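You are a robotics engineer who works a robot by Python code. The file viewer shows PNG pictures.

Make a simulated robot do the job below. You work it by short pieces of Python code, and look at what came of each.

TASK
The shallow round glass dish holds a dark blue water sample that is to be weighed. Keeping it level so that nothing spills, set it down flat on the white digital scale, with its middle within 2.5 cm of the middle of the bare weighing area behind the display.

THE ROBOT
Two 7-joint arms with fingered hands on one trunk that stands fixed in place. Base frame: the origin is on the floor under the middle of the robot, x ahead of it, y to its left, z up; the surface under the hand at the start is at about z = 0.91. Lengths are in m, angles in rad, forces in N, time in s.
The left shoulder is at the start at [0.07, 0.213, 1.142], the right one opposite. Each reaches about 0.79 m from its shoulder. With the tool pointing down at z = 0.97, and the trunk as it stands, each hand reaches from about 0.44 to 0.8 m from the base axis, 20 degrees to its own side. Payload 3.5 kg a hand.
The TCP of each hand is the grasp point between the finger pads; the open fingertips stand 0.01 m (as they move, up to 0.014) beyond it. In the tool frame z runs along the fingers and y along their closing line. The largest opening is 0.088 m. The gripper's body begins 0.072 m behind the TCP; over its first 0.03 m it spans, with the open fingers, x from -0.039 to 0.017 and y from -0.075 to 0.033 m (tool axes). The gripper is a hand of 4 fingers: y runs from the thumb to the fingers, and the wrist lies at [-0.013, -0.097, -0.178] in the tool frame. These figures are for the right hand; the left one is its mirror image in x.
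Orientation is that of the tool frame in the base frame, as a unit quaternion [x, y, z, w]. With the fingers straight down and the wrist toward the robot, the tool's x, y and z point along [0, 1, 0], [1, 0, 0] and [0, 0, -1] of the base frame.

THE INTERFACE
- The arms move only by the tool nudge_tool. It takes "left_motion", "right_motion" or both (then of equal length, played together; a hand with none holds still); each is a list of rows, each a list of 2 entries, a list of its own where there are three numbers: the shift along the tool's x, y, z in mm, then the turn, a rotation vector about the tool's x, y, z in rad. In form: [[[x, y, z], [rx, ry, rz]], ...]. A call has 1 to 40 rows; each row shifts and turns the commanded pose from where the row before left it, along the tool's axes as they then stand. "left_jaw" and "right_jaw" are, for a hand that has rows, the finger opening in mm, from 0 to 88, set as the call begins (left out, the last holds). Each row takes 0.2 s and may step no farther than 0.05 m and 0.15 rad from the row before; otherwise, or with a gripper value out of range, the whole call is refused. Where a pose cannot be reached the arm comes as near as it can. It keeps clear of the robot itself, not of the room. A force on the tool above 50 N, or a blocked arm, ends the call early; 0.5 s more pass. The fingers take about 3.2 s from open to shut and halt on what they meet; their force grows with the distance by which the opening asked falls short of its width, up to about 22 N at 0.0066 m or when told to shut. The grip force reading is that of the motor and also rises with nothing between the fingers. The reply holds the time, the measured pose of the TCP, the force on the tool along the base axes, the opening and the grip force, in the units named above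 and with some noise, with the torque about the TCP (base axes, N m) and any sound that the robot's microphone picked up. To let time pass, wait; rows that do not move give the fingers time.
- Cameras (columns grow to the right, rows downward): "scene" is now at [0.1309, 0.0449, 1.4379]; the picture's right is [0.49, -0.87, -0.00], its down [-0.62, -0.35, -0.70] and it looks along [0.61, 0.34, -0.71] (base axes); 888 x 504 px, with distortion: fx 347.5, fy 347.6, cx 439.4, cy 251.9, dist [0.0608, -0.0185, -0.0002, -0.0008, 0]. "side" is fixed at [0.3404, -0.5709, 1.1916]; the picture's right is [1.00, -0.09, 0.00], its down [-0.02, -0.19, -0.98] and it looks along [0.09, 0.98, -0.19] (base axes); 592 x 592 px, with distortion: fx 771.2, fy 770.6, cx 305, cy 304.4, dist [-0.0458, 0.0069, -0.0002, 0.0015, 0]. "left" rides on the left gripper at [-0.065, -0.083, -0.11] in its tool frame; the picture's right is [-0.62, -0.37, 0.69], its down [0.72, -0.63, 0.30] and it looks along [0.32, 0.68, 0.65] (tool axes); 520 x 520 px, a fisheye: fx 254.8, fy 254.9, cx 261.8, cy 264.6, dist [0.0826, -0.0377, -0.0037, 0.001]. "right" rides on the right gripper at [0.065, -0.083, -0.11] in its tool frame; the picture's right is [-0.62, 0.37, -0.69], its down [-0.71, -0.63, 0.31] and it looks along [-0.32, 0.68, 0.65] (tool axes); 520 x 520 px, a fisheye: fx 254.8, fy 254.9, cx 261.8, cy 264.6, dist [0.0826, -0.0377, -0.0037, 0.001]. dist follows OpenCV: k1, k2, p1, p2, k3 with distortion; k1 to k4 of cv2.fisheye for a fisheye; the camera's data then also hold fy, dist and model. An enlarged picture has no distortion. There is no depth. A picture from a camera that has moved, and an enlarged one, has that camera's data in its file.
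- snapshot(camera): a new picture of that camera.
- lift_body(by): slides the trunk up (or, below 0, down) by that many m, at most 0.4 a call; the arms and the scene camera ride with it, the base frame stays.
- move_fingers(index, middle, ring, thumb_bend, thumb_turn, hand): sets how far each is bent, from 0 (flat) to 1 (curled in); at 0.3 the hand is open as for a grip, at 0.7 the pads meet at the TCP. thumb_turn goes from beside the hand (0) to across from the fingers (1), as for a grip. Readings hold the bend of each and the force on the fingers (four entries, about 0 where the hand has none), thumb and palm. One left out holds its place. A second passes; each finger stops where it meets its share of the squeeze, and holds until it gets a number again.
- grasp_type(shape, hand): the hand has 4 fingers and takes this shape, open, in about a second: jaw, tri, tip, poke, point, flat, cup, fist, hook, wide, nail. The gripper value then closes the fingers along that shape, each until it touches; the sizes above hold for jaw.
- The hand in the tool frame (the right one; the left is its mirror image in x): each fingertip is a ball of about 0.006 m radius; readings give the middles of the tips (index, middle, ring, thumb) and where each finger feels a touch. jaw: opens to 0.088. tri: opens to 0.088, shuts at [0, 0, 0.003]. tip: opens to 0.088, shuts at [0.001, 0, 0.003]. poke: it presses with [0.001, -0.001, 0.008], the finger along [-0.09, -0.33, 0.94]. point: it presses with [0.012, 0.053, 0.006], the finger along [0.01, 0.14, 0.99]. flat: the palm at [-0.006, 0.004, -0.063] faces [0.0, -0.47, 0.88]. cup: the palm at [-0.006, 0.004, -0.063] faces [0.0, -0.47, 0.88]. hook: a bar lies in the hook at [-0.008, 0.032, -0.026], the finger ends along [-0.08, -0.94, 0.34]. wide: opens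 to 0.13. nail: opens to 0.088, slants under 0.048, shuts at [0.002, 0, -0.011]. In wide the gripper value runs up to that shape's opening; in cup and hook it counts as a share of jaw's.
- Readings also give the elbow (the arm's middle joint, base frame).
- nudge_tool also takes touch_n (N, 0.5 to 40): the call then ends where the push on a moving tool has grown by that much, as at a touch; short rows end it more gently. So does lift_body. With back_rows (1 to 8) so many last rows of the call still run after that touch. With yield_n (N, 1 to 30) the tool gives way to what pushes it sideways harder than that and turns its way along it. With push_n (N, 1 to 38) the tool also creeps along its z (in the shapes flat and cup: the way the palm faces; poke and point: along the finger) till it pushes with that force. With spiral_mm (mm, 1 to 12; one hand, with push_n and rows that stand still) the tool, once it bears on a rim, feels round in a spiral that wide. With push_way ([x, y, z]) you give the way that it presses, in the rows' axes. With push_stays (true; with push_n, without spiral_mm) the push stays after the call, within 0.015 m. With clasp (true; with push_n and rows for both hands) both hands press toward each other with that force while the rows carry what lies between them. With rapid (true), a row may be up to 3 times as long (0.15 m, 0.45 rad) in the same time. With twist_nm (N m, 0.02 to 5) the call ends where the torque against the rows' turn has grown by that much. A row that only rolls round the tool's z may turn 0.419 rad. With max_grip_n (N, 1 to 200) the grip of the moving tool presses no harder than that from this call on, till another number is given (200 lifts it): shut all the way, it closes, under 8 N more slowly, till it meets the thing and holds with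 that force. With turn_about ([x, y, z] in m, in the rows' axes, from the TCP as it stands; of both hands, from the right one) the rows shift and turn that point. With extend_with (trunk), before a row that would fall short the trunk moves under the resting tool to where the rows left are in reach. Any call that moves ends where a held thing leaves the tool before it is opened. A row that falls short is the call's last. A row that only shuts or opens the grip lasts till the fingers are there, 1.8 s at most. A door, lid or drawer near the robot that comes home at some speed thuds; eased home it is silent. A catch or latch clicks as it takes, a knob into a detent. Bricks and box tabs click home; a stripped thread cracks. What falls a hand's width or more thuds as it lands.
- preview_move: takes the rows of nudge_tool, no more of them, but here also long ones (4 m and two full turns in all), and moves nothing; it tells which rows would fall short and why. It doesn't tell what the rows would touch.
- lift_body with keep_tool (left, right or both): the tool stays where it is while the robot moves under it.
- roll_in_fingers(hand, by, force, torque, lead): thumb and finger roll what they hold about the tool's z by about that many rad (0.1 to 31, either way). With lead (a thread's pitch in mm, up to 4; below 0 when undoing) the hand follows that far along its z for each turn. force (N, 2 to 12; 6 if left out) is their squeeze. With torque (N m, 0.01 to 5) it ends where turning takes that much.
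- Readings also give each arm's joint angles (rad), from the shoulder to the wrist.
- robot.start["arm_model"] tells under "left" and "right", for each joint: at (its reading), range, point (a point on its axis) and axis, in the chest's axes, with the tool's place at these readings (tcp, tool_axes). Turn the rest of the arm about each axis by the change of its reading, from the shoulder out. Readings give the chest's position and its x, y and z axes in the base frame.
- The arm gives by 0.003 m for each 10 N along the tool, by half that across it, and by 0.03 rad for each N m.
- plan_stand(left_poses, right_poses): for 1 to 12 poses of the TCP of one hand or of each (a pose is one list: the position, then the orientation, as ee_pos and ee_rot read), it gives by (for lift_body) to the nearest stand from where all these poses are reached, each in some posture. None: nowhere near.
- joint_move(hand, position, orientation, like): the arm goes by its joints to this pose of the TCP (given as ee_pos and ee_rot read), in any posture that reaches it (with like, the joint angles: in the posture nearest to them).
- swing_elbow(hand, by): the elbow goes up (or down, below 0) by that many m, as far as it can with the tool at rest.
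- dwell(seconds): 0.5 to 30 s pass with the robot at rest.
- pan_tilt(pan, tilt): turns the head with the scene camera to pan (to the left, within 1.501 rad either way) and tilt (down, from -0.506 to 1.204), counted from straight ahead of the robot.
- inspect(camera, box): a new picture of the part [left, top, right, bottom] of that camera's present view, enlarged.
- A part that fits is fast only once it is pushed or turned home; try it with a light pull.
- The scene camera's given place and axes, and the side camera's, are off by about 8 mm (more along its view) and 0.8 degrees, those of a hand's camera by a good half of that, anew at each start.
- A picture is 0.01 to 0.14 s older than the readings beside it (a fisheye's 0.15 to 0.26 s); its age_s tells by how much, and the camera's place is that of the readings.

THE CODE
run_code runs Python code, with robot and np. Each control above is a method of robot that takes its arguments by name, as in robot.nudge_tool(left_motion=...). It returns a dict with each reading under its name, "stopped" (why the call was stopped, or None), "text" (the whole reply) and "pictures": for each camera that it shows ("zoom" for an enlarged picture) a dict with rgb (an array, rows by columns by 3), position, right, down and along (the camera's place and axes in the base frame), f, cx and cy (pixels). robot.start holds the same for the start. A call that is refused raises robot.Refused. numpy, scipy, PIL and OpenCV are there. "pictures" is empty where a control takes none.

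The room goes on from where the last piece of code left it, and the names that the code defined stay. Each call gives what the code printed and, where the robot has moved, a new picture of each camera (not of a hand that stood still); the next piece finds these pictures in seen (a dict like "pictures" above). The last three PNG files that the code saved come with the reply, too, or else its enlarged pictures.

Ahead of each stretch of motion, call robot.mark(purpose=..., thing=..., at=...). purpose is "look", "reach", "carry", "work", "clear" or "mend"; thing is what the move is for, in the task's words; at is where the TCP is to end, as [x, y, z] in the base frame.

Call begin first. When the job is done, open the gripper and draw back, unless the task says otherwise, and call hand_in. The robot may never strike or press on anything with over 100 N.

Request:
begin()

```text
The code runs in /workdir/runs/start0.
t: 0.0
left_ee_pos: [0.4337, 0.3854, 1.1371]
left_ee_rot: [0.707, 0.707, -0.001, 0.0]
left_ft_force: [0.0, -0.3, 0.2]
left_ft_torque: [-0.01, 0.02, -0.01]
left_opening: 0.0874
left_grip_force: 0.1
left_shape: jaw
left_bend: [0.3, 0.3, 0.3, 0.3, 0.97]
left_finger forces: [0.1, 0.2, 0.1, 0.0, 0.0, 0.0]
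left_fingertips: [[-0.0048, 0.0489, 0.0021], [0.0092, 0.0496, 0.0028], [0.0228, 0.0501, -0.0004], [-0.0006, -0.05, 0.0014]]
left_joint angles: [2.714, -0.183, -1.18, 1.943, -1.122, -0.351, -0.171]
left_elbow: [0.2034, 0.1849, 1.404]
right_ee_pos: [0.5517, -0.0023, 1.1066]
right_ee_rot: [0.707, 0.708, -0.001, 0.0]
right_ft_force: [0.0, -0.1, 0.8]
right_ft_torque: [-0.02, -0.02, -0.02]
right_opening: 0.0876
right_grip_force: 0.0
right_shape: jaw
right_bend: [0.3, 0.3, 0.3, 0.3, 0.97]
right_finger forces: [0.1, 0.0, 0.1, 0.0, 0.0, 0.0]
right_fingertips: [[0.0056, 0.0497, 0.0018], [-0.0095, 0.0498, 0.0031], [-0.0232, 0.05, 0.0009], [-0.0007, -0.05, 0.0018]]
right_joint angles: [2.522, -0.01, 0.899, 1.508, 0.913, -0.342, -0.042]
right_elbow: [0.2592, -0.1871, 1.3741]
trunk travel left (down, up): [-0.705, 0.135]
chest position: [0.0022, 0.0005, 1.1414]
chest axes: [[1.0, 0.0, -0.0028], [0.0, 1.0, -0.0009], [0.0028, 0.0009, 1.0]]
head pan, tilt: [0.515, 0.794]
at 0 s; pictures: scene, right, left, side
```

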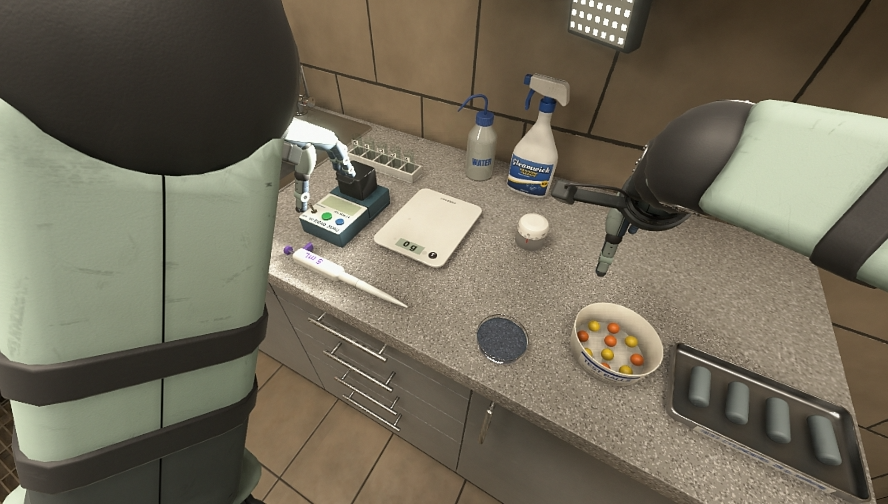

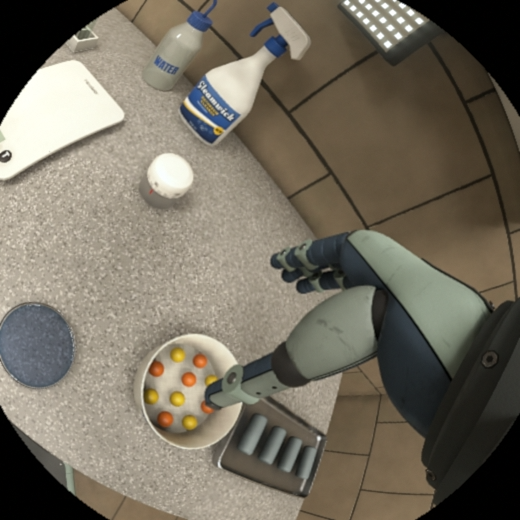

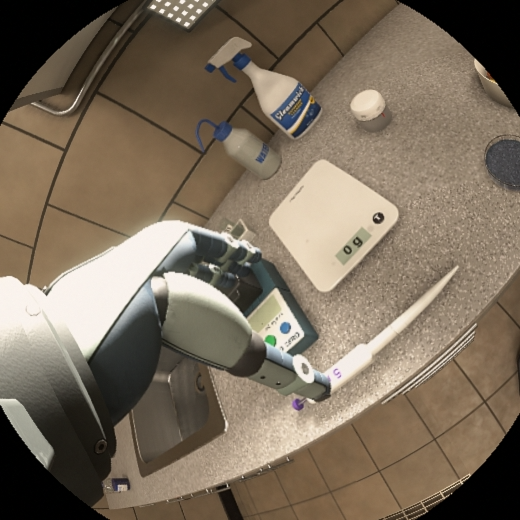

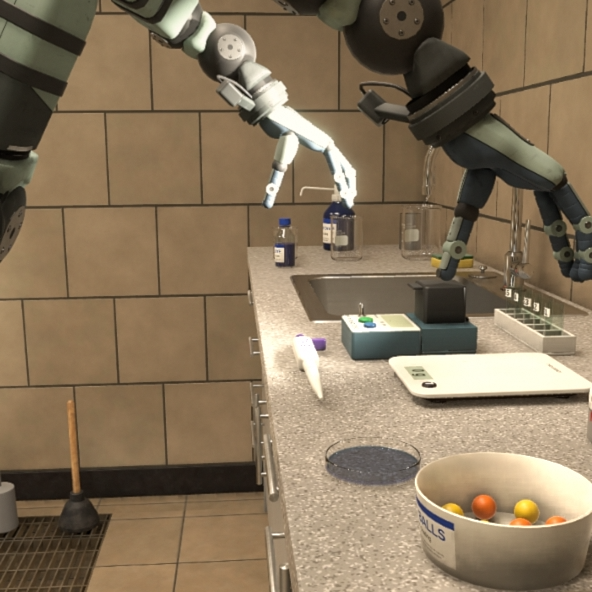

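```python
import numpy as np, cv2
from PIL import Image
S=robot.start
print(S.keys())
for k,v in S['pictures'].items():
    print(k,{a:(b if a!='rgb' else b.shape) for a,b in v.items()})
print(S['arm_model'])
Z={}
def zoom(name,cam,box):
    r=robot.inspect(camera=cam,box=box)
    p=r['pictures']['zoom']; Z[name]=p
    Image.fromarray(p['rgb']).save(name+'.png')
    print(name,{a:(b if a!='rgb' else b.shape) for a,b in p.items()})
zoom('sd','side',[310,400,440,530])
zoom('cd','scene',[460,300,545,385])
zoom('cs','scene',[360,165,500,285])
```

```text
dict_keys(['stopped', 'text', 't', 'left_ee_pos', 'left_ee_rot', 'left_ft_force', 'left_ft_torque', 'left_opening', 'left_grip_force', 'left_shape', 'left_bend', 'left_finger forces', 'left_fingertips', 'left_joint angles', 'left_elbow', 'right_ee_pos', 'right_ee_rot', 'right_ft_force', 'right_ft_torque', 'right_opening', 'right_grip_force', 'right_shape', 'right_bend', 'right_finger forces', 'right_fingertips', 'right_joint angles', 'right_elbow', 'trunk travel left (down, up)', 'chest position', 'chest axes', 'head pan, tilt', 'pictures', 'arm_model'])
scene {'position': array([0.1309, 0.0449, 1.4379]), 'right': array([ 4.928e-01, -8.701e-01, -6.000e-04]), 'down': array([-0.6221, -0.3519, -0.6994]), 'along': array([ 0.6084,  0.345 , -0.7147]), 'f': 347.5, 'cx': 439.4, 'cy': 251.9, 'fy': 347.6, 'dist': array([ 0.0608, -0.0185, -0.0002, -0.0008,  0.    ]), 'model': 'radial', 'age_s': 0.092, 'rgb': (504, 888, 3)}
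right {'position': array([0.4689, 0.0624, 1.217 ]), 'right': array([ 0.3686, -0.6196,  0.6929]), 'down': array([-0.6308, -0.7143, -0.3031]), 'along': array([ 0.6828, -0.3254, -0.6541]), 'f': 254.8, 'cx': 261.8, 'cy': 264.6, 'fy': 254.9, 'dist': array([ 0.0826, -0.0377, -0.0037,  0.001 ]), 'model': 'fisheye', 'age_s': 0.176, 'rgb': (520, 520, 3)}
left {'position': array([0.3505, 0.3219, 1.2482]), 'right': array([-0.3698, -0.6197, -0.6923]), 'down': array([-0.63  ,  0.7149, -0.3033]), 'along': array([ 0.6828,  0.3241, -0.6548]), 'f': 254.8, 'cx': 261.8, 'cy': 264.6, 'fy': 254.9, 'dist': array([ 0.0826, -0.0377, -0.0037,  0.001 ]), 'model': 'fisheye', 'age_s': 0.251, 'rgb': (520, 520, 3)}
side {'position': array([ 0.3404, -0.5709,  1.1916]), 'right': array([ 0.9958, -0.0919,  0.    ]), 'down': array([-0.0172, -0.1863, -0.9823]), 'along': array([ 0.0903,  0.9782, -0.1871]), 'f': 771.2, 'cx': 305.0, 'cy': 304.4, 'fy': 770.6, 'dist': array([-0.0458,  0.0069, -0.0002,  0.0015,  0.    ]), 'model': 'radial', 'age_s': 0.094, 'rgb': (592, 592, 3)}
{'left': {'at': [2.71346, -0.18326, -1.17914, 1.94168, -1.12207, -0.35011, -0.17104], 'range': [[-1.15192, 2.96706], [-0.40143, 2.56563], [-2.56563, 2.56563], [0.03491, 2.51327], [-1.46608, 1.46608], [-2.00713, 2.00713], [-3.00197, 3.00197]], 'point': [[0.0668, 0.1443, 0.0005], [0.0668, 0.2118, 0.0006], [0.1027, 0.1956, 0.0798], [0.1986, 0.1841, 0.2647], [0.2674, 0.3911, 0.2162], [0.328, 0.3953, 0.1769], [0.3613, 0.3953, 0.1332]], 'axis': [[0.0, -1.0, -0.0009], [-0.9109, -0.0004, 0.4126], [-0.4057, 0.183, -0.8955], [-0.8133, 0.3749, 0.445], [0.5293, 0.1589, 0.8334], [0.135, -0.9856, 0.1022], [-0.6053, -0.0004, 0.796]], 'slides': [False, False, False, False, False, False, False], 'tcp': [0.4256, 0.3828, -0.0005], 'tool_axes': [[0.0005, 1.0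, 0.0009], [1.0, -0.0005, 0.0044], [0.0044, 0.0009, -1.0]]}, 'right': {'at': [2.522, -0.00995, 0.89937, 1.50831, 0.91281, -0.34226, -0.04154], 'range': [[-1.15192, 2.96706], [-0.40143, 2.56563], [-2.56563, 2.56563], [0.03491, 2.51327], [-1.46608, 1.46608], [-2.00713, 2.00713], [-3.00197, 3.00197]], 'point': [[0.0668, -0.1465, 0.0002], [0.0668, -0.214, 0.0001], [0.118, -0.2132, 0.0724], [0.252, -0.1886, 0.2303], [0.387, -0.0164, 0.185], [0.4476, -0.0173, 0.1454], [0.4809, -0.0173, 0.1017]], 'axis': [[0.0, -1.0, -0.0009], [0.8157, 0.0006, -0.5785], [0.5784, 0.0092, 0.8157], [-0.6423, 0.6216, 0.4484], [-0.5458, 0.0398, -0.8369], [-0.0329, -0.9991, -0.026], [0.6055, 0.0008, -0.7958]], 'slides': [False, False, False, False, False, False, False], 'tcp': [0.5453, -0.0046, -0.0319], 'tool_axes': [[-0.0001, 1.0, 0.0009], [1.0, 0.0001, 0.0046], [0.0046, 0.0009, -1.0]]}}
sd {'position': array([ 0.3404, -0.5709,  1.1916]), 'right': array([ 0.9958, -0.0919,  0.    ]), 'down': array([-0.0172, -0.1863, -0.9823]), 'along': array([ 0.0903,  0.9782, -0.1871]), 'f': 3481.2, 'cx': -21.1, 'cy': -432.4, 'age_s': 0.094, 'rgb': (592, 592, 3)}
cd {'position': array([0.1309, 0.0449, 1.4379]), 'right': array([ 4.928e-01, -8.701e-01, -6.000e-04]), 'down': array([-0.6221, -0.3519, -0.6994]), 'along': array([ 0.6084,  0.345 , -0.7147]), 'f': 2084.7, 'cx': 67.6, 'cy': -287.0, 'age_s': 0.092, 'rgb': (505, 888, 3)}
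cs {'position': array([0.1309, 0.0449, 1.4379]), 'right': array([ 4.928e-01, -8.701e-01, -6.000e-04]), 'down': array([-0.6221, -0.3519, -0.6994]), 'along': array([ 0.6084,  0.345 , -0.7147]), 'f': 1465.8, 'cx': 483.1, 'cy': 365.0, 'age_s': 0.092, 'rgb': (505, 888, 3)}
at 0 s; pictures: sd.png, cd.png, cs.png
```

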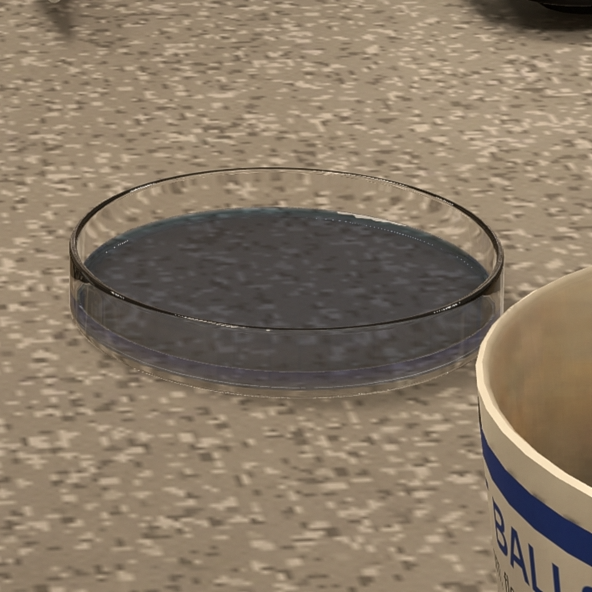

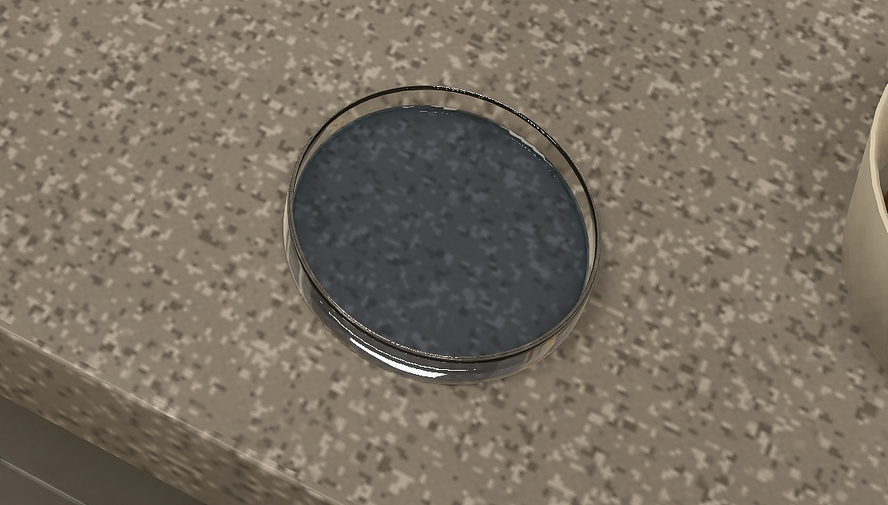

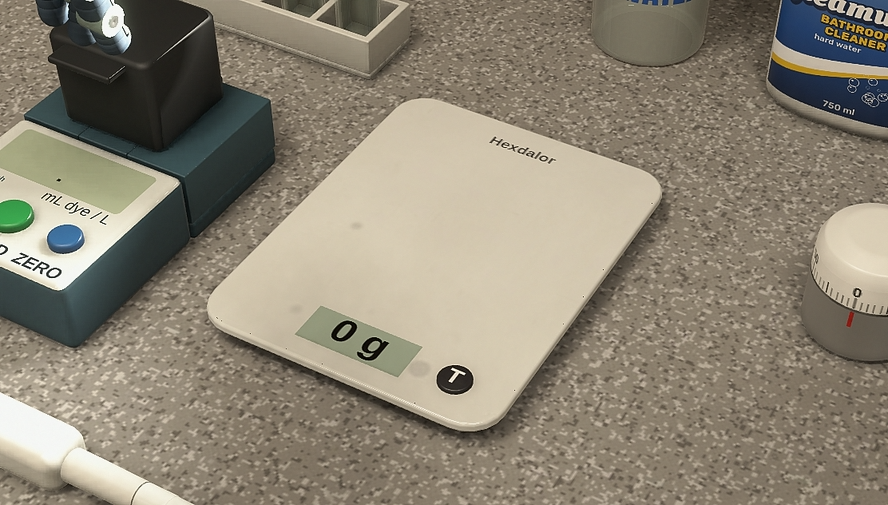

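```python
zoom('rd','right',[0,290,110,400])
zoom('ls','left',[255,145,415,305])
zoom('ss','side',[380,290,592,450])
```

```text
rd {'position': array([0.4689, 0.0624, 1.217 ]), 'right': array([ 0.3686, -0.6196,  0.6929]), 'down': array([-0.6308, -0.7143, -0.3031]), 'along': array([ 0.6828, -0.3254, -0.6541]), 'f': 456.1, 'cx': 821.0, 'cy': 22.2, 'age_s': 0.176, 'rgb': (520, 520, 3)}
ls {'position': array([0.3505, 0.3219, 1.2482]), 'right': array([-0.3698, -0.6197, -0.6923]), 'down': array([-0.63  ,  0.7149, -0.3033]), 'along': array([ 0.6828,  0.3241, -0.6548]), 'f': 697.8, 'cx': 19.5, 'cy': 393.3, 'age_s': 0.251, 'rgb': (520, 520, 3)}
ss {'position': array([ 0.3404, -0.5709,  1.1916]), 'right': array([ 0.9958, -0.0919,  0.    ]), 'down': array([-0.0172, -0.1863, -0.9823]), 'along': array([ 0.0903,  0.9782, -0.1871]), 'f': 2135.6, 'cx': -207.9, 'cy': 112.8, 'age_s': 0.094, 'rgb': (592, 592, 3)}
at 0 s; pictures: rd.png, ls.png, ss.png
```

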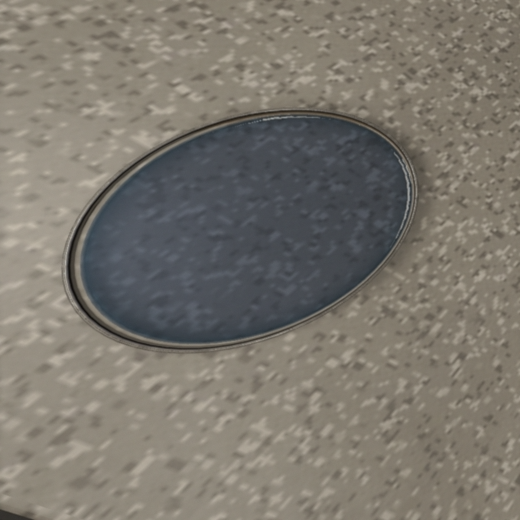

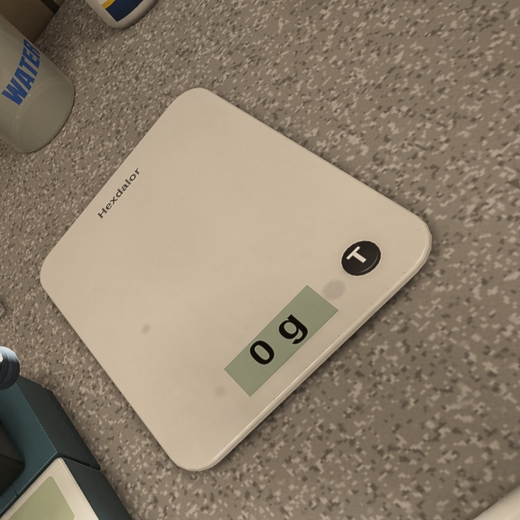

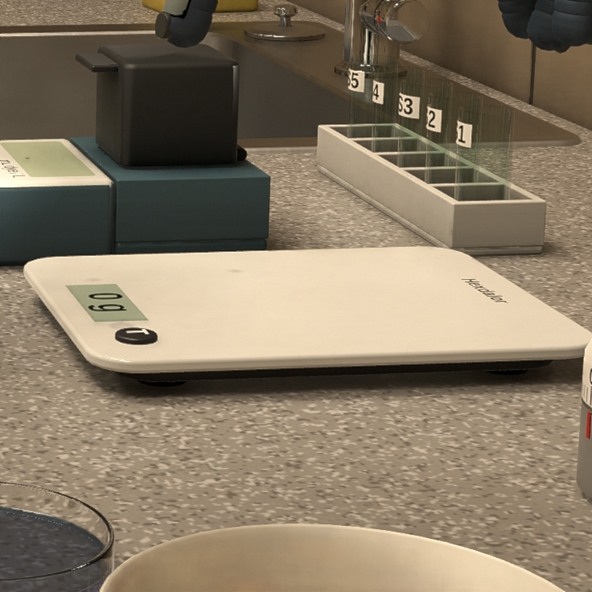

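```python
zoom('rs','right',[0,45,150,195])
zoom('ld','left',[440,120,520,200])
zoom('sh','side',[400,100,592,292])
```

```text
rs {'position': array([0.4689, 0.0624, 1.217 ]), 'right': array([ 0.3686, -0.6196,  0.6929]), 'down': array([-0.6308, -0.7143, -0.3031]), 'along': array([ 0.6828, -0.3254, -0.6541]), 'f': 281.0, 'cx': 602.4, 'cy': 602.4, 'age_s': 0.176, 'rgb': (520, 520, 3)}
ld {'position': array([0.3505, 0.3219, 1.2482]), 'right': array([-0.3698, -0.6197, -0.6923]), 'down': array([-0.63  ,  0.7149, -0.3033]), 'along': array([ 0.6828,  0.3241, -0.6548]), 'f': 539.4, 'cx': -445.6, 'cy': 610.7, 'age_s': 0.251, 'rgb': (520, 520, 3)}
sh {'position': array([ 0.3404, -0.5709,  1.1916]), 'right': array([ 0.9958, -0.0919,  0.    ]), 'down': array([-0.0172, -0.1863, -0.9823]), 'along': array([ 0.0903,  0.9782, -0.1871]), 'f': 2351.7, 'cx': -289.7, 'cy': 629.3, 'age_s': 0.094, 'rgb': (592, 592, 3)}
at 0 s; pictures: rs.png, ld.png, sh.png
```

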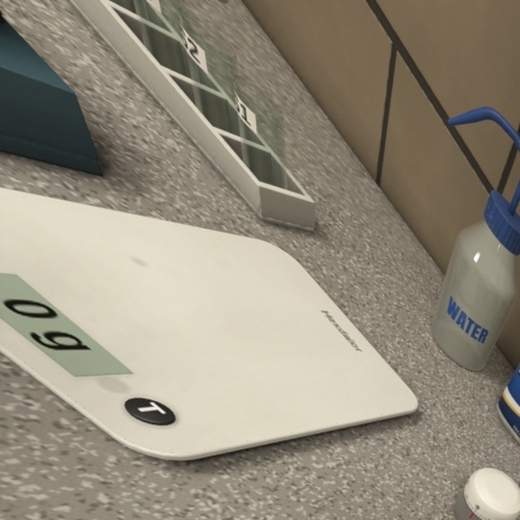

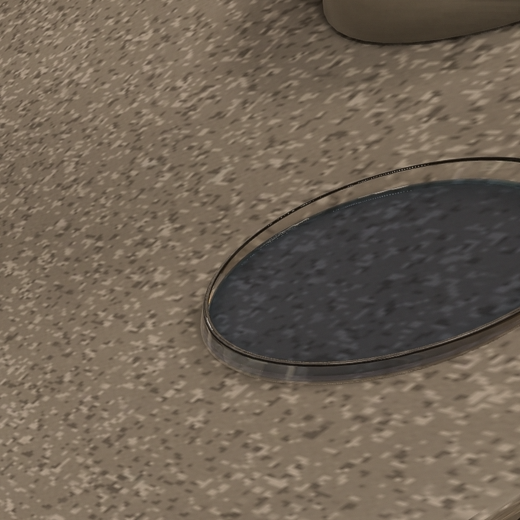

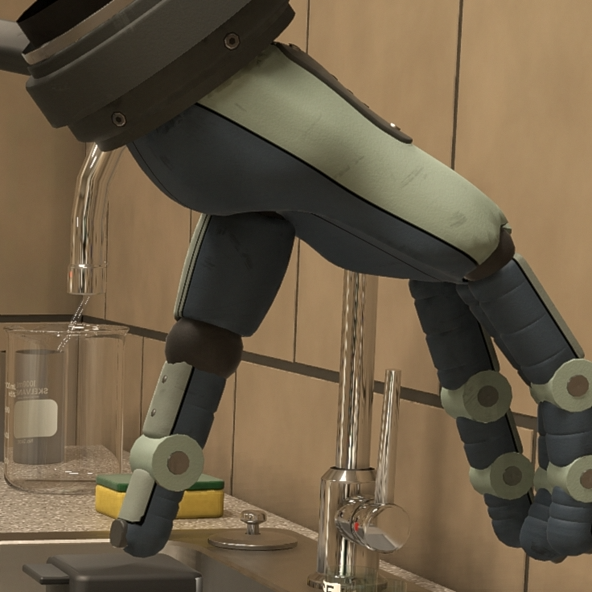

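```python
from scipy.spatial.transform import Rotation as Rot
from scipy.optimize import least_squares
from scipy.ndimage import map_coordinates, gaussian_filter
def camR(p): return np.array([p['right'],p['down'],p['along']]).T
def ray(p,uv):
    uv=np.array(uv,float).reshape(-1,2)
    if 'dist' in p:
        K=np.array([[p['f'],0,p['cx']],[0,p['fy'],p['cy']],[0,0,1]])
        if p['model']=='fisheye': n=cv2.fisheye.undistortPoints(uv.reshape(-1,1,2),K,np.array(p['dist'])).reshape(-1,2)
        else: n=cv2.undistortPoints(uv.reshape(-1,1,2),K,np.array(p['dist'])).reshape(-1,2)
    else: n=(uv-[p['cx'],p['cy']])/p['f']
    d=np.c_[n,np.ones(len(n))]@camR(p).T
    return d/np.linalg.norm(d,axis=1)[:,None]
def onz(p,uv,z):
    d=ray(p,uv); o=np.array(p['position']); return o+d*((z-o[2])/d[:,2])[:,None]
def proj(p,X):
    X=np.array(X,float).reshape(-1,3); c=(X-p['position'])@camR(p)
    if 'dist' in p:
        K=np.array([[p['f'],0,p['cx']],[0,p['fy'],p['cy']],[0,0,1]])
        if p['model']=='fisheye': return cv2.fisheye.projectPoints(c.reshape(-1,1,3),np.zeros(3),np.zeros(3),K,np.array(p['dist']))[0].reshape(-1,2)
        return cv2.projectPoints(c,np.zeros(3),np.zeros(3),K,np.array(p['dist']))[0].reshape(-1,2)
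    return c[:,:2]/c[:,2:]*p['f']+[p['cx'],p['cy']]
def rimfit(name,pts,w=4):
    g=gaussian_filter(Z[name]['rgb'].astype(float).mean(2),0.8)
    e=cv2.fitEllipse(np.array(pts,np.float32))
    for it in range(3):
        (cx,cy),(a,b),an=e; an=np.radians(an); R=np.array([[np.cos(an),-np.sin(an)],[np.sin(an),np.cos(an)]])
        out=[]
        for t in np.linspace(0,2*np.pi,120,endpoint=False):
            q=R@[a/2*np.cos(t),b/2*np.sin(t)]+[cx,cy]; n=R@[np.cos(t)/a,np.sin(t)/b]; n/=np.linalg.norm(n)
            if not(6<q[0]<g.shape[1]-6 and 6<q[1]<g.shape[0]-6): continue
            s=np.linspace(-w,w,33); P=q+s[:,None]*n
            v=map_coordinates(g,[P[:,1],P[:,0]],order=1); i=v.argmin()
            if 0<i<32: out.append(P[i])
        out=np.array(out); e=cv2.fitEllipse(out.astype(np.float32)); w=max(2,w-1)
    return out
rim={}
rim['sd']=rimfit('sd',[(73,250),(285,168),(502,258),(285,329),(170,314),(400,319),(150,183),(420,188)])
rim['cd']=rimfit('cd',[(290,205),(430,87),(599,240),(460,360),(350,108),(550,140),(340,312),(560,322)])
rim['rd']=rimfit('rd',[(69,270),(300,110),(414,185),(180,348),(160,152),(330,297),(100,330),(380,128)])
rim['ld']=rimfit('ld',[(207,310),(490,159),(300,208),(400,172),(310,365),(420,350),(500,321),(240,355)])
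for k in rim:
    for z in (0.915,0.925,0.935):
        P=onz(Z[k],rim[k],z)[:,:2]
        r=least_squares(lambda x:np.linalg.norm(P-x[:2],axis=1)-x[2],[*P.mean(0),.04],loss='soft_l1',f_scale=3e-4)
        print(k,z,len(P),r.x.round(4),r.fun.std().round(5))
feat={'dBL':{'cs':(320.5,306),'ls':(224,369),'ss':(116,284),'rs':(16,275)},
'dBR':{'cs':(421.5,347),'ls':(306,285),'ss':(148,320),'rs':(134,374)},
'dFR':{'cs':(398,377.5),'ls':(337.5,310),'ss':(95,322),'rs':(74,377)},
'dFL':{'cs':(294.5,334.5),'ls':(250,396.5),'ss':(65,285.5)},
'spot':{'cs':(357,226),'ls':(146,329),'ss':(236,271),'rs':(139,262)},
'T':{'cs':(455,378),'ls':(361,257),'ss':(136,334),'rs':(150,411)},
'H':{'cs':(491,140.5),'ls':(100,215.5),'ss':(466,279),'rs':(325,311)}}
def tri(obs):
    A=np.zeros((3,3));b=np.zeros(3)
    for p,uv in obs:
        d=ray(p,uv)[0];M=np.eye(3)-np.outer(d,d);A+=M;b+=M@p['position']
    return np.linalg.solve(A,b)
for k,v in feat.items():
    X=tri([(Z[n],uv) for n,uv in v.items()]); print(k,X.round(4),[ (n,onz(Z[n],uv,X[2])[0][:2].round(3)) for n,uv in v.items()])
```

```text
sd 0.915 79 [0.4683 0.1127 0.0448] 0.0004
sd 0.925 79 [0.4637 0.088  0.0432] 0.00039
sd 0.935 79 [0.459  0.0633 0.0416] 0.00037
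cd 0.915 115 [0.454  0.1061 0.0435] 0.00036
cd 0.925 115 [0.4478 0.1049 0.0427] 0.00036
cd 0.935 115 [0.4416 0.1038 0.0418] 0.00035
rd 0.915 108 [0.4629 0.0847 0.0432] 0.0005
rd 0.925 108 [0.4631 0.084  0.0417] 0.00048
rd 0.935 108 [0.4633 0.0832 0.0403] 0.00046
ld 0.915 82 [0.4656 0.085  0.0445] 0.00026
ld 0.925 82 [0.4622 0.0921 0.0431] 0.00026
ld 0.935 82 [0.4587 0.0992 0.0418] 0.00025
dBL [0.5755 0.3742 0.9235] [('cs', array([0.565, 0.386])), ('ls', array([0.579, 0.367])), ('ss', array([0.582, 0.387])), ('rs', array([0.578, 0.365]))]
dBR [0.5752 0.3135 0.9241] [('cs', array([0.564, 0.326])), ('ls', array([0.579, 0.307])), ('ss', array([0.582, 0.324])), ('rs', array([0.578, 0.304]))]
dFR [0.5513 0.3132 0.924 ] [('cs', array([0.541, 0.325])), ('ls', array([0.555, 0.307])), ('ss', array([0.558, 0.324])), ('rs', array([0.554, 0.304]))]
dFL [0.5488 0.3748 0.9269] [('cs', array([0.538, 0.384])), ('ls', array([0.553, 0.366])), ('ss', array([0.555, 0.374]))]
spot [0.6385 0.3923 0.9233] [('cs', array([0.627, 0.405])), ('ls', array([0.641, 0.385])), ('ss', array([0.646, 0.405])), ('rs', array([0.641, 0.383]))]
T [0.5628 0.2873 0.926 ] [('cs', array([0.552, 0.299])), ('ls', array([0.566, 0.281])), ('ss', array([0.569, 0.297])), ('rs', array([0.566, 0.278]))]
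H [0.7408 0.3638 0.9253] [('cs', array([0.727, 0.377])), ('ls', array([0.744, 0.357])), ('ss', array([0.748, 0.374])), ('rs', array([0.746, 0.355]))]
at 0 s; pictures: none, as the robot has not moved
```

```python
camof={'sd':'side','ss':'side','sh':'side','cd':'scene','cs':'scene','rd':'right','rs':'right','ld':'left','ls':'left'}
def tips(S,h): return Rot.from_quat(S[h+'_ee_rot']).apply(np.array(S[h+'_fingertips']))+S[h+'_ee_pos']
zoom('sl','side',[250,120,370,240]); zoom('ct','scene',[565,210,650,295]); zoom('cl','scene',[280,135,365,220])
camof.update(sl='side',ct='scene',cl='scene')
for n,h in (('sh','right'),('sl','left'),('ct','right'),('cl','left')):
    print(n,proj(Z[n],tips(S,h)).round(1), 0.006*Z[n]['f']/((tips(S,h)[3]-Z[n]['position'])@Z[n]['along']))
```

```text
sl {'position': array([ 0.3404, -0.5709,  1.1916]), 'right': array([ 0.9958, -0.0919,  0.    ]), 'down': array([-0.0172, -0.1863, -0.9823]), 'along': array([ 0.0903,  0.9782, -0.1871]), 'f': 3784.1, 'cx': 271.6, 'cy': 908.0, 'age_s': 0.094, 'rgb': (592, 592, 3)}
ct {'position': array([0.1309, 0.0449, 1.4379]), 'right': array([ 4.928e-01, -8.701e-01, -6.000e-04]), 'down': array([-0.6221, -0.3519, -0.6994]), 'along': array([ 0.6084,  0.345 , -0.7147]), 'f': 2080.8, 'cx': -548.8, 'cy': 248.7, 'age_s': 0.092, 'rgb': (505, 888, 3)}
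cl {'position': array([0.1309, 0.0449, 1.4379]), 'right': array([ 4.928e-01, -8.701e-01, -6.000e-04]), 'down': array([-0.6221, -0.3519, -0.6994]), 'along': array([ 0.6084,  0.345 , -0.7147]), 'f': 2080.8, 'cx': 1135.2, 'cy': 692.9, 'age_s': 0.092, 'rgb': (505, 888, 3)}
sh [[520.  527.1]
 [546.  540.9]
 [572.2 540.3]
 [145.3 535.6]] 24.06896842284514
sl [[486.4 416. ]
 [481.  415.6]
 [475.4 400.2]
 [ 93.4 413.9]] 23.919238875225613
ct [[545.3  64.9]
 [608.8  88.6]
 [673.2  99.7]
 [496.9 337.7]] 27.926552117166707
cl [[683.5 216.7]
 [643.6 203.4]
 [602.6 178.3]
 [404.6 412.8]] 25.6362255776548
at 0 s; pictures: sl.png, ct.png, cl.png
```

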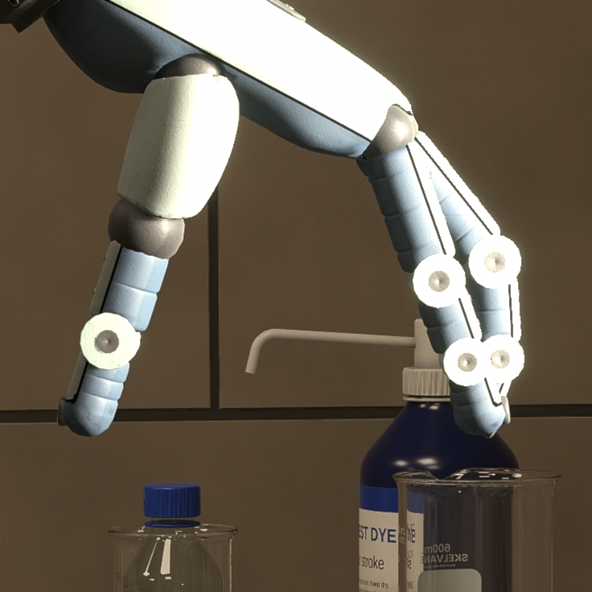

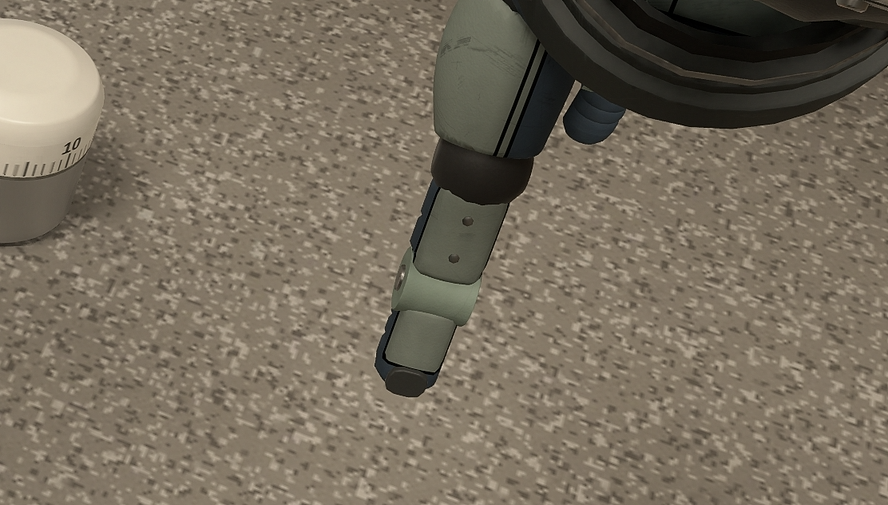

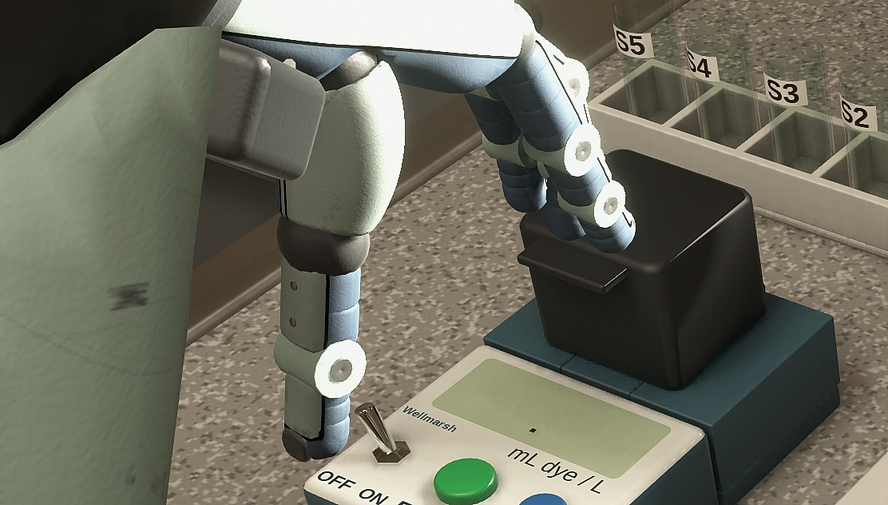

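```python
TR,TL=tips(S,'right'),tips(S,'left')
known=[('sh',TR[3],(146,533)),('sh',TR[0],(517,523)),('sl',TL[3],(88,413)),('sl',TL[0],(477,412)),
('ct',TR[3],(408,362)),('ct',TR[2],(590,118)),('cl',TL[3],(318,433)),('cl',TL[0],(610,228)),('cl',TL[2],(523,189))]
cams=['scene','side','left','right']
def adj(p,c):
    q=dict(p);R=Rot.from_rotvec(c[3:]).as_matrix()
    q['position']=np.array(p['position'])+c[:3]
    for k in('right','down','along'):q[k]=R@p[k]
    return q
fk=list(feat)
def res(x):
    C={c:x[6*i:6*i+6] for i,c in enumerate(cams)};A={n:adj(Z[n],C[camof[n]]) for n in camof}
    r=[]
    for c in cams:
        s=1 if c in('scene','side') else .55
        r+=list(C[c][:3]/(.006*s))+list(C[c][3:]/(.010*s))
    for n,X,uv in known: r+=list((proj(A[n],X)[0]-uv)/5)
    D=x[24:28]
    for n in rim:
        P=onz(A[n],rim[n],D[2])[:,:2]; r+=list((np.linalg.norm(P-D[:2],axis=1)-D[3])/.0015)
    for i,k in enumerate(fk):
        X=x[28+3*i:31+3*i]
        for n,uv in feat[k].items(): r+=list((proj(A[n],X)[0]-uv)/1.5)
    zz=[x[30+3*i] for i,k in enumerate(fk) if k!='T']; r+=list((zz-np.mean(zz))/.0004)
    return np.array(r)
x0=np.r_[np.zeros(24),.46,.09,.925,.042,np.concatenate([tri([(Z[n],uv) for n,uv in feat[k].items()]) for k in fk])]
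sol=least_squares(res,x0,loss='soft_l1',x_scale=.01,f_scale=2);x=sol.x
sd=np.sqrt(np.diag(np.linalg.inv(sol.jac.T@sol.jac)))
print(sol.cost);print(x[:24].reshape(4,6).round(4));print('dish',x[24:28].round(4),sd[24:28].round(4))
for i,k in enumerate(fk):print(k,x[28+3*i:31+3*i].round(4),sd[28+3*i:31+3*i].round(4))
C={c:x[6*i:6*i+6] for i,c in enumerate(cams)};A={n:adj(Z[n],C[camof[n]]) for n in camof};D=x[24:28].copy()
zs=x[30]
# dish heights at near side in side view
d=ray(A['sd'],[(290,329),(290,372),(290,387),(290,398)]);o=A['sd']['position']
h=np.linalg.norm(D[:2]-o[:2])-D[3]
print('rim, water, floor, bottom',o[2]+d[:,2]/np.linalg.norm(d[:,:2],axis=1)*h)
print('outer', np.linalg.norm(onz(A['sd'],[(69.5,252),(504.5,257)],D[2])[:,:2]-D[:2],axis=1))
edges={'left':[(215,291),(398,107)],'back':[(440,101),(645,171)],'right':[(658,200),(502,412)],'front':[(222,322),(452,421)]}
for k,v in edges.items():print(k,onz(A['cs'],v,zs).round(4).tolist())
P0={c:adj(S['pictures'][c],C[c]) for c in cams}
print('bowl',tri([(P0['scene'],(618,339)),(P0['side'],(509,490)),(P0['right'],(189,392))]))
for z in(.96,.97,.98):print(z,onz(P0['right'],[(135,388),(190,335),(190,448),(150,352),(150,428)],z).round(3).tolist(),onz(P0['side'],[(416,485),(500,453)],z).round(3).tolist())
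print('timer',tri([(P0['scene'],(534,222)),(P0['left'],(368,102)),(P0['right'],(171,173))]))
print('pipette tip',tri([(P0['scene'],(408,306)),(P0['left'],(458,266)),(P0['side'],(321,400))]))
print('spray top',tri([(P0['scene'],(548,105)),(P0['left'],(241,61)),(P0['right'],(276,45))]))
print('water top',tri([(P0['scene'],(485,118)),(P0['left'],(222,131)),(P0['right'],(200,20))]))
print('lamp',tri([(P0['scene'],(597,20)),(P0['left'],(180,5)),(P0['right'],(380,20))]))
print('edge',onz(P0['scene'],[(400,350),(500,405)],.91))
```

```text
33.34150963440336
[[ 0.0091 -0.0043  0.0032 -0.014  -0.0043 -0.0143]
 [-0.0013 -0.0007 -0.0007  0.0005  0.0042 -0.0027]
 [ 0.0005 -0.0021  0.0023  0.0038  0.0023  0.0012]
 [ 0.0025  0.0084  0.0053 -0.012   0.0071 -0.0013]]
dish [0.4634 0.0893 0.9232 0.0431] [0.0008 0.0008 0.001  0.0002]
dBL [0.5774 0.3661 0.9277] [0.0012 0.0015 0.0013]
dBR [0.5773 0.3066 0.9278] [0.0012 0.0013 0.0012]
dFR [0.5535 0.3064 0.9278] [0.0011 0.0013 0.0012]
dFL [0.5536 0.366  0.9277] [0.0012 0.0015 0.0013]
spot [0.6397 0.3835 0.9276] [0.0015 0.0017 0.0013]
T [0.565  0.2808 0.9297] [0.0011 0.0012 0.0012]
H [0.7416 0.3563 0.9278] [0.0019 0.0018 0.0013]
rim, water, floor, bottom [0.92319982 0.91444973 0.91138731 0.90913821]
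outer [0.04411187 0.04414714]
left [[0.5602, 0.4191, 0.9277], [0.7426, 0.4196, 0.9277]]
back [[0.76, 0.4012, 0.9277], [0.7596, 0.2681, 0.9277]]
right [[0.7398, 0.2513, 0.9277], [0.5585, 0.2515, 0.9277]]
front [[0.5433, 0.4026, 0.9277], [0.5419, 0.2693, 0.9277]]
bowl [ 0.52967845 -0.07074033  0.95458482]
0.96 [[0.495, -0.012, 0.96], [0.579, -0.03, 0.96], [0.472, -0.101, 0.96], [0.534, -0.003, 0.96], [0.47, -0.048, 0.96]] [[0.466, -0.064, 0.96], [0.547, -0.011, 0.96]]
0.97 [[0.494, -0.009, 0.97], [0.575, -0.026, 0.97], [0.472, -0.094, 0.97], [0.532, -0.0, 0.97], [0.47, -0.043, 0.97]] [[0.461, -0.086, 0.97], [0.538, -0.035, 0.97]]
0.98 [[0.493, -0.006, 0.98], [0.57, -0.022, 0.98], [0.472, -0.088, 0.98], [0.529, 0.002, 0.98], [0.47, -0.039, 0.98]] [[0.455, -0.108, 0.98], [0.529, -0.06, 0.98]]
timer [0.71577723 0.126034   0.96704279]
pipette tip [0.43637874 0.25980891 0.92239352]
spray top [0.89463467 0.19276187 1.13189634]
water top [0.90627389 0.33175979 1.06643384]
lamp [0.94277933 0.15198854 1.28798887]
edge [[0.36483188 0.23000449 0.91      ]
 [0.36302944 0.05173386 0.91      ]]
at 0 s; pictures: none, as the robot has not moved
```

```python
R0=Rot.from_matrix(np.array([[0,1,0],[1,0,0],[0,0,-1]]).T)
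def Ry(deg): return Rot.from_euler('z',deg,degrees=True)*R0
def rows_from(p,R,poses):
    out=[];p=np.array(p,float)
    for q,Q in poses:
        out.append([(R.inv().apply(np.array(q)-p)*1000).tolist(),(R.inv()*Q).as_rotvec().tolist()]);p=np.array(q,float);R=Q
    return out
def pose(r,h='left'): return np.array(r[h+'_ee_pos']),Rot.from_quat(r[h+'_ee_rot'])
print(S['left_ee_pos'],S['left_ee_rot'])
for h,yaws in(('left',[(0,0),(-20,0),(-20,-20),(-40,-20)]),('right',[(30,45)])):
  for y1,y2 in yaws:
    ps=[([.463,.087,.97],Ry(y1)),([.463,.087,.92],Ry(y1)),([.463,.087,.97],Ry(y1)),([.665,.333,.97],Ry(y2)),([.665,.333,.938],Ry(y2)),([.64,.333,1.08],Ry(y2))]
    r=robot.preview_move(**{h+'_motion':rows_from(*pose(S,h),ps)})
    print(h,y1,y2,r['text'])
```

```text
[0.4337, 0.3854, 1.1371] [0.707, 0.707, -0.001, 0.0]
left 0 0 left hand would fall short: row 1 (row 1: the arm would meet the robot's body; short by 0.207 m and 0.0 rad; another posture of the arm reaches the last pose; with extend_with the robot looks for a place from which the rows are in reach)
left fingertips at the last pose, as now bent (base frame): [[0.686, 0.326, 1.08], [0.687, 0.34, 1.079], [0.687, 0.354, 1.082], [0.587, 0.331, 1.081]]
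left -20 0 every row is in reach
left fingertips at the last pose, as now bent (base frame): [[0.686, 0.326, 1.08], [0.687, 0.34, 1.079], [0.687, 0.354, 1.082], [0.587, 0.331, 1.081]]
left -20 -20 every row is in reach
left fingertips at the last pose, as now bent (base frame): [[0.681, 0.31, 1.08], [0.687, 0.323, 1.079], [0.692, 0.336, 1.082], [0.59, 0.349, 1.081]]
left -40 -20 every row is in reach
left fingertips at the last pose, as now bent (base frame): [[0.681, 0.31, 1.08], [0.687, 0.323, 1.079], [0.692, 0.336, 1.082], [0.59, 0.348, 1.081]]
right 30 45 right hand would fall short: row 4, 5, 6 (row 4: joint 2 at its end (1 is at the shoulder); short by 0.161 m and 0.122 rad; no clear posture reaches the last pose from here; with extend_with the robot looks for a place from which the rows are in reach)
right fingertips at the last pose, as now bent (base frame): [[0.67, 0.37, 1.08], [0.681, 0.361, 1.079], [0.691, 0.351, 1.082], [0.604, 0.296, 1.08]]
at 0 s; pictures: scene, side
```

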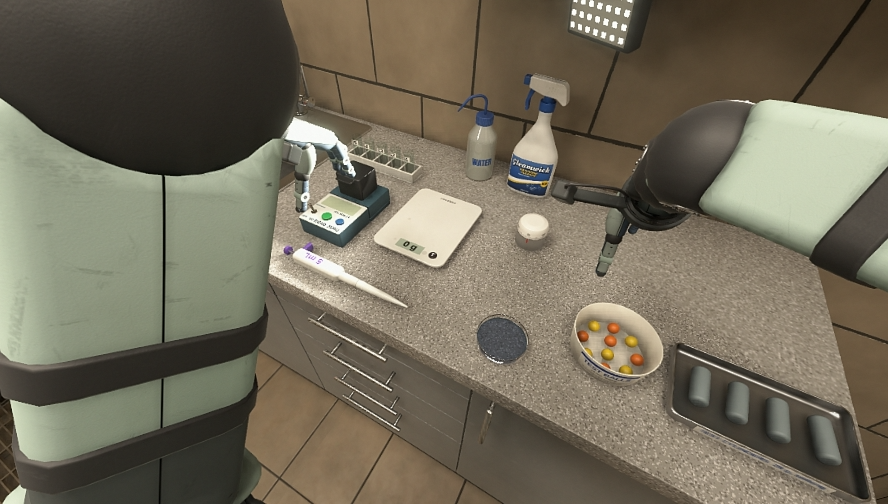

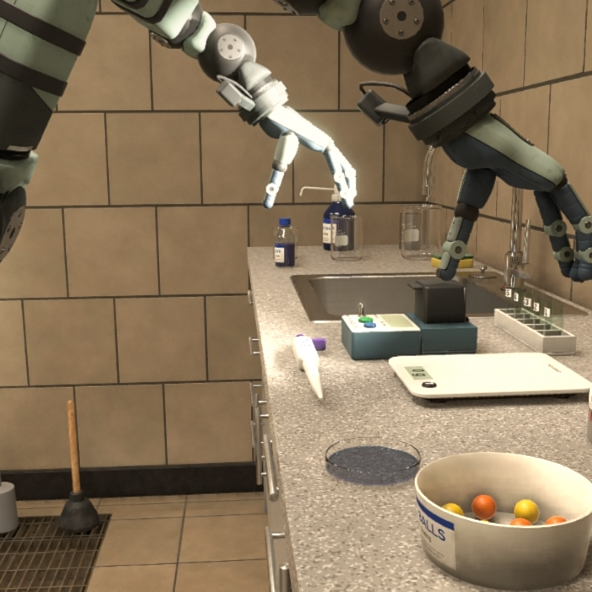

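```python
from scipy.spatial.transform import Slerp
def mj(t): return 10*t**3-15*t**4+6*t**5
def ease(t): return (1-np.cos(np.pi*t))/2
def bez(P,n,prof=ease):
    from math import comb
    P=np.array(P,float);k=len(P)-1;u=np.linspace(0,1,2001)
    B=sum(comb(k,i)*(u**i*(1-u)**(k-i))[:,None]*P[i] for i in range(k+1))
    s=np.r_[0,np.cumsum(np.linalg.norm(np.diff(B,axis=0),axis=1))];f=prof(np.arange(1,n+1)/n)
    return np.c_[[np.interp(f*s[-1],s,B[:,j]) for j in range(3)]].T,f
RG=Ry(-25)
G=np.array([D[0],D[1],0.955])-RG.apply([0.004,0,0])
p0,Q0=pose(S)
pts,f=bez([p0,[.44,.29,1.04],G+[-.005,.04,.03],G],14)
sl=Slerp([0,1],Rot.concatenate([Q0,RG]))
rows=rows_from(p0,Q0,[(p,sl(min(t,1))) for p,t in zip(pts,f)])
pv=robot.preview_move(left_motion=rows);print(pv['text'],max(np.linalg.norm(r[0]) for r in rows))
def show(r):
    for k in r:
        if k.startswith('left_') or k in('t','stopped','sound'):print(k,r[k])
if 'every row is in reach' in pv['text']:
    robot.mark(purpose='reach',thing='shallow round glass dish',at=G.tolist())
    r=robot.grasp_type(shape='wide',hand='left');show(r)
    r=robot.nudge_tool(left_motion=rows,left_jaw=106);print(r['text'])
```

```text
every row is in reach
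left fingertips at the last pose, as now bent (base frame): [[0.501, 0.059, 0.955], [0.508, 0.071, 0.954], [0.514, 0.084, 0.957], [0.414, 0.106, 0.956]] 39.327203891021746
stopped None
t 0.9
left_ee_pos [0.4312, 0.3845, 1.1387]
left_ee_rot [0.707, 0.707, -0.001, 0.0]
left_ft_force [0.5, 0.0, -0.4]
left_ft_torque [-0.01, -0.01, 0.02]
left_opening 0.127
left_grip_force 0.0
left_shape wide
left_bend [0.14, 0.17, 0.14, 0.0, 1.0]
left_finger forces [0.0, 0.1, 0.0, 0.1, 0.0, 0.0]
left_fingertips [[-0.0054, 0.0699, -0.0111], [0.0089, 0.0678, -0.0092], [0.0225, 0.0689, -0.0129], [0.0011, -0.0706, -0.0129]]
left_joint angles [2.714, -0.182, -1.18, 1.941, -1.122, -0.353, -0.171]
left_elbow [0.2017, 0.1867, 1.4025]
t: 5.2
left_ee_pos: [0.4598, 0.083, 0.9579]
left_ee_rot: [0.843, 0.538, -0.001, -0.003]
left_ft_force: [0.0, 0.5, -0.1]
left_ft_torque: [-0.02, 0.01, 0.03]
left_opening: 0.1066
left_grip_force: 0.1
left_shape: wide
left_bend: [0.24, 0.24, 0.23, 0.0, 1.0]
left_finger forces: [0.0, 0.1, 0.0, 0.0, 0.0, 0.1]
left_fingertips: [[-0.0049, 0.058, -0.0028], [0.0085, 0.0593, -0.0022], [0.0223, 0.0583, -0.0053], [-0.0001, -0.0594, -0.0038]]
left_joint angles: [2.677, -0.155, 0.15, 2.218, -0.195, 0.194, -0.182]
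left_elbow: [0.2238, 0.1643, 1.3892]
right_ee_pos: [0.5507, -0.0028, 1.1074]
right_ee_rot: [0.707, 0.708, -0.001, 0.0]
right_ft_force: [-0.1, 0.2, -0.5]
right_ft_torque: [0.01, -0.01, -0.03]
right_opening: 0.0875
right_grip_force: 0.1
right_shape: jaw
right_bend: [0.3, 0.3, 0.3, 0.3, 0.97]
right_finger forces: [0.0, 0.1, 0.0, 0.0, 0.1, 0.1]
right_fingertips: [[0.0056, 0.0497, 0.0018], [-0.0095, 0.0498, 0.0031], [-0.0232, 0.05, 0.0009], [-0.0007, -0.05, 0.0018]]
right_joint angles: [2.522, -0.01, 0.899, 1.508, 0.913, -0.342, -0.042]
right_elbow: [0.2592, -0.1871, 1.3741]
left joints allow a turn about the tool's z of: [2.967, -0.175]
trunk travel left (down, up): [-0.705, 0.135]
chest position: [0.0032, 0.0003, 1.1423]
chest axes: [[1.0, 0.0, -0.0029], [0.0, 1.0, -0.0002], [0.0029, 0.0002, 1.0]]
head pan, tilt: [0.515, 0.794]
at 5 s; pictures: scene, left, side
```

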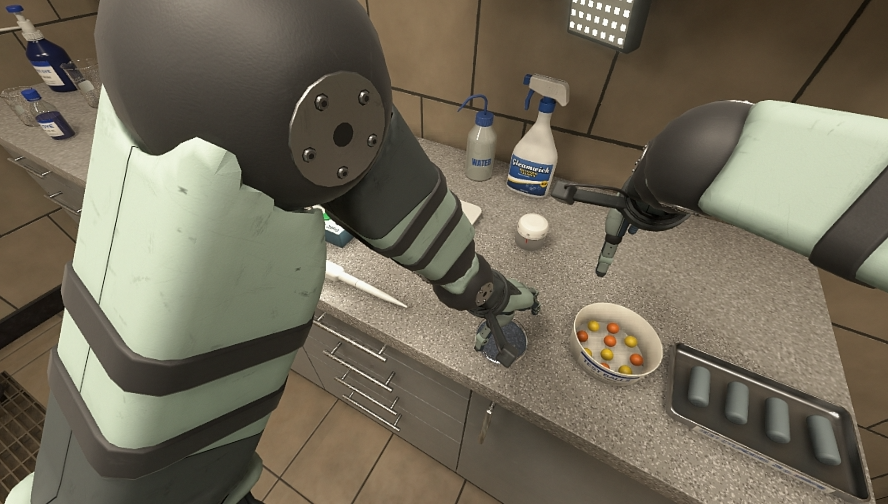

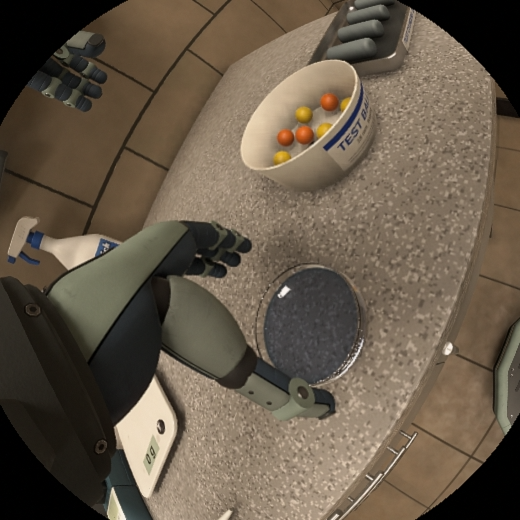

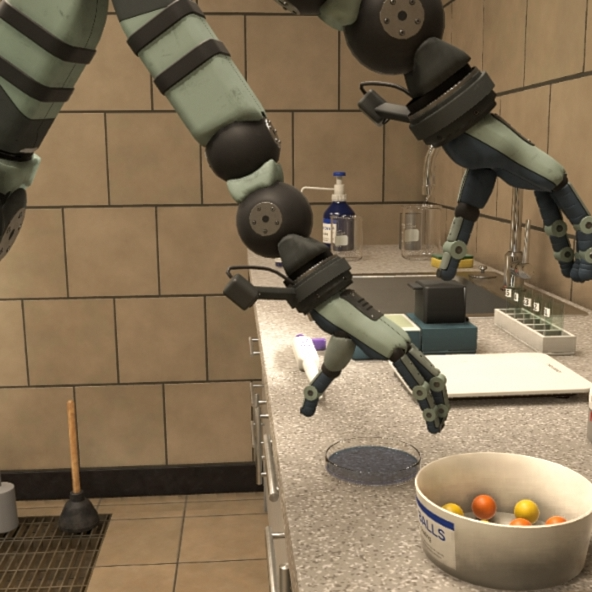

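```python
r1=r
zoom('s2','side',[290,330,460,500]);zoom('l2','left',[225,230,405,425]);zoom('r2','right',[0,270,140,410])
camof.update(s2='side',l2='left',r2='right')
T1=tips(r1,'left');print(T1)
th=np.linspace(0,2*np.pi,24,endpoint=False)
def circ(D): return np.c_[D[0]+D[3]*np.cos(th),D[1]+D[3]*np.sin(th),D[2]+0*th]
def overlay(n,Ps,p=None):
    p=p or adj(Z[n],C[camof[n]]);im=p['rgb'].copy()
    for P,c in zip(Ps,[(255,0,0),(0,255,0),(0,255,255),(255,0,255)]):
        for u in proj(p,P): cv2.circle(im,tuple(int(round(a)) for a in u),1,c,-1)
    Image.fromarray(im).save(n+'.png')
for n in('s2','l2','r2'): overlay(n,[circ(D),T1]);print(n,proj(adj(Z[n],C[camof[n]]),T1).round(1))
```

```text
s2 {'position': array([ 0.3404, -0.5709,  1.1916]), 'right': array([ 0.9958, -0.0919,  0.    ]), 'down': array([-0.0172, -0.1863, -0.9823]), 'along': array([ 0.0903,  0.9782, -0.1871]), 'f': 2670.8, 'cx': 52.8, 'cy': -89.0, 'age_s': 0.09, 'rgb': (592, 592, 3)}
l2 {'position': array([0.3589, 0.0614, 1.068 ]), 'right': array([-0.5986, -0.4054, -0.691 ]), 'down': array([-0.2724,  0.9142, -0.3003]), 'along': array([ 0.7534,  0.0084, -0.6575]), 'f': 554.2, 'cx': 109.6, 'cy': 82.5, 'age_s': 0.247, 'rgb': (520, 520, 3)}
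r2 {'position': array([0.469 , 0.0624, 1.2177]), 'right': array([ 0.3706, -0.6195,  0.692 ]), 'down': array([-0.6311, -0.7146, -0.3018]), 'along': array([ 0.6814, -0.3249, -0.6558]), 'f': 245.1, 'cx': 525.3, 'cy': -5.7, 'age_s': 0.204, 'rgb': (520, 520, 3)}
[[0.5103542  0.05411774 0.96033665]
 [0.51717399 0.06572617 0.95974935]
 [0.52209439 0.07865131 0.9628767 ]
 [0.40590262 0.1079107  0.96206409]]
s2 [[499.6 335.1]
 [514.  320.9]
 [519.7 292.1]
 [ 64.6 274.6]]
l2 [[ 72.6  42.1]
 [ 49.5  69.2]
 [ 20.5  96.6]
 [251.4 413.4]]
r2 [[335.6  70. ]
 [330.7  54.7]
 [323.1  39.5]
 [ 35.6 187.3]]
at 5 s; pictures: s2.png, l2.png, r2.png
```

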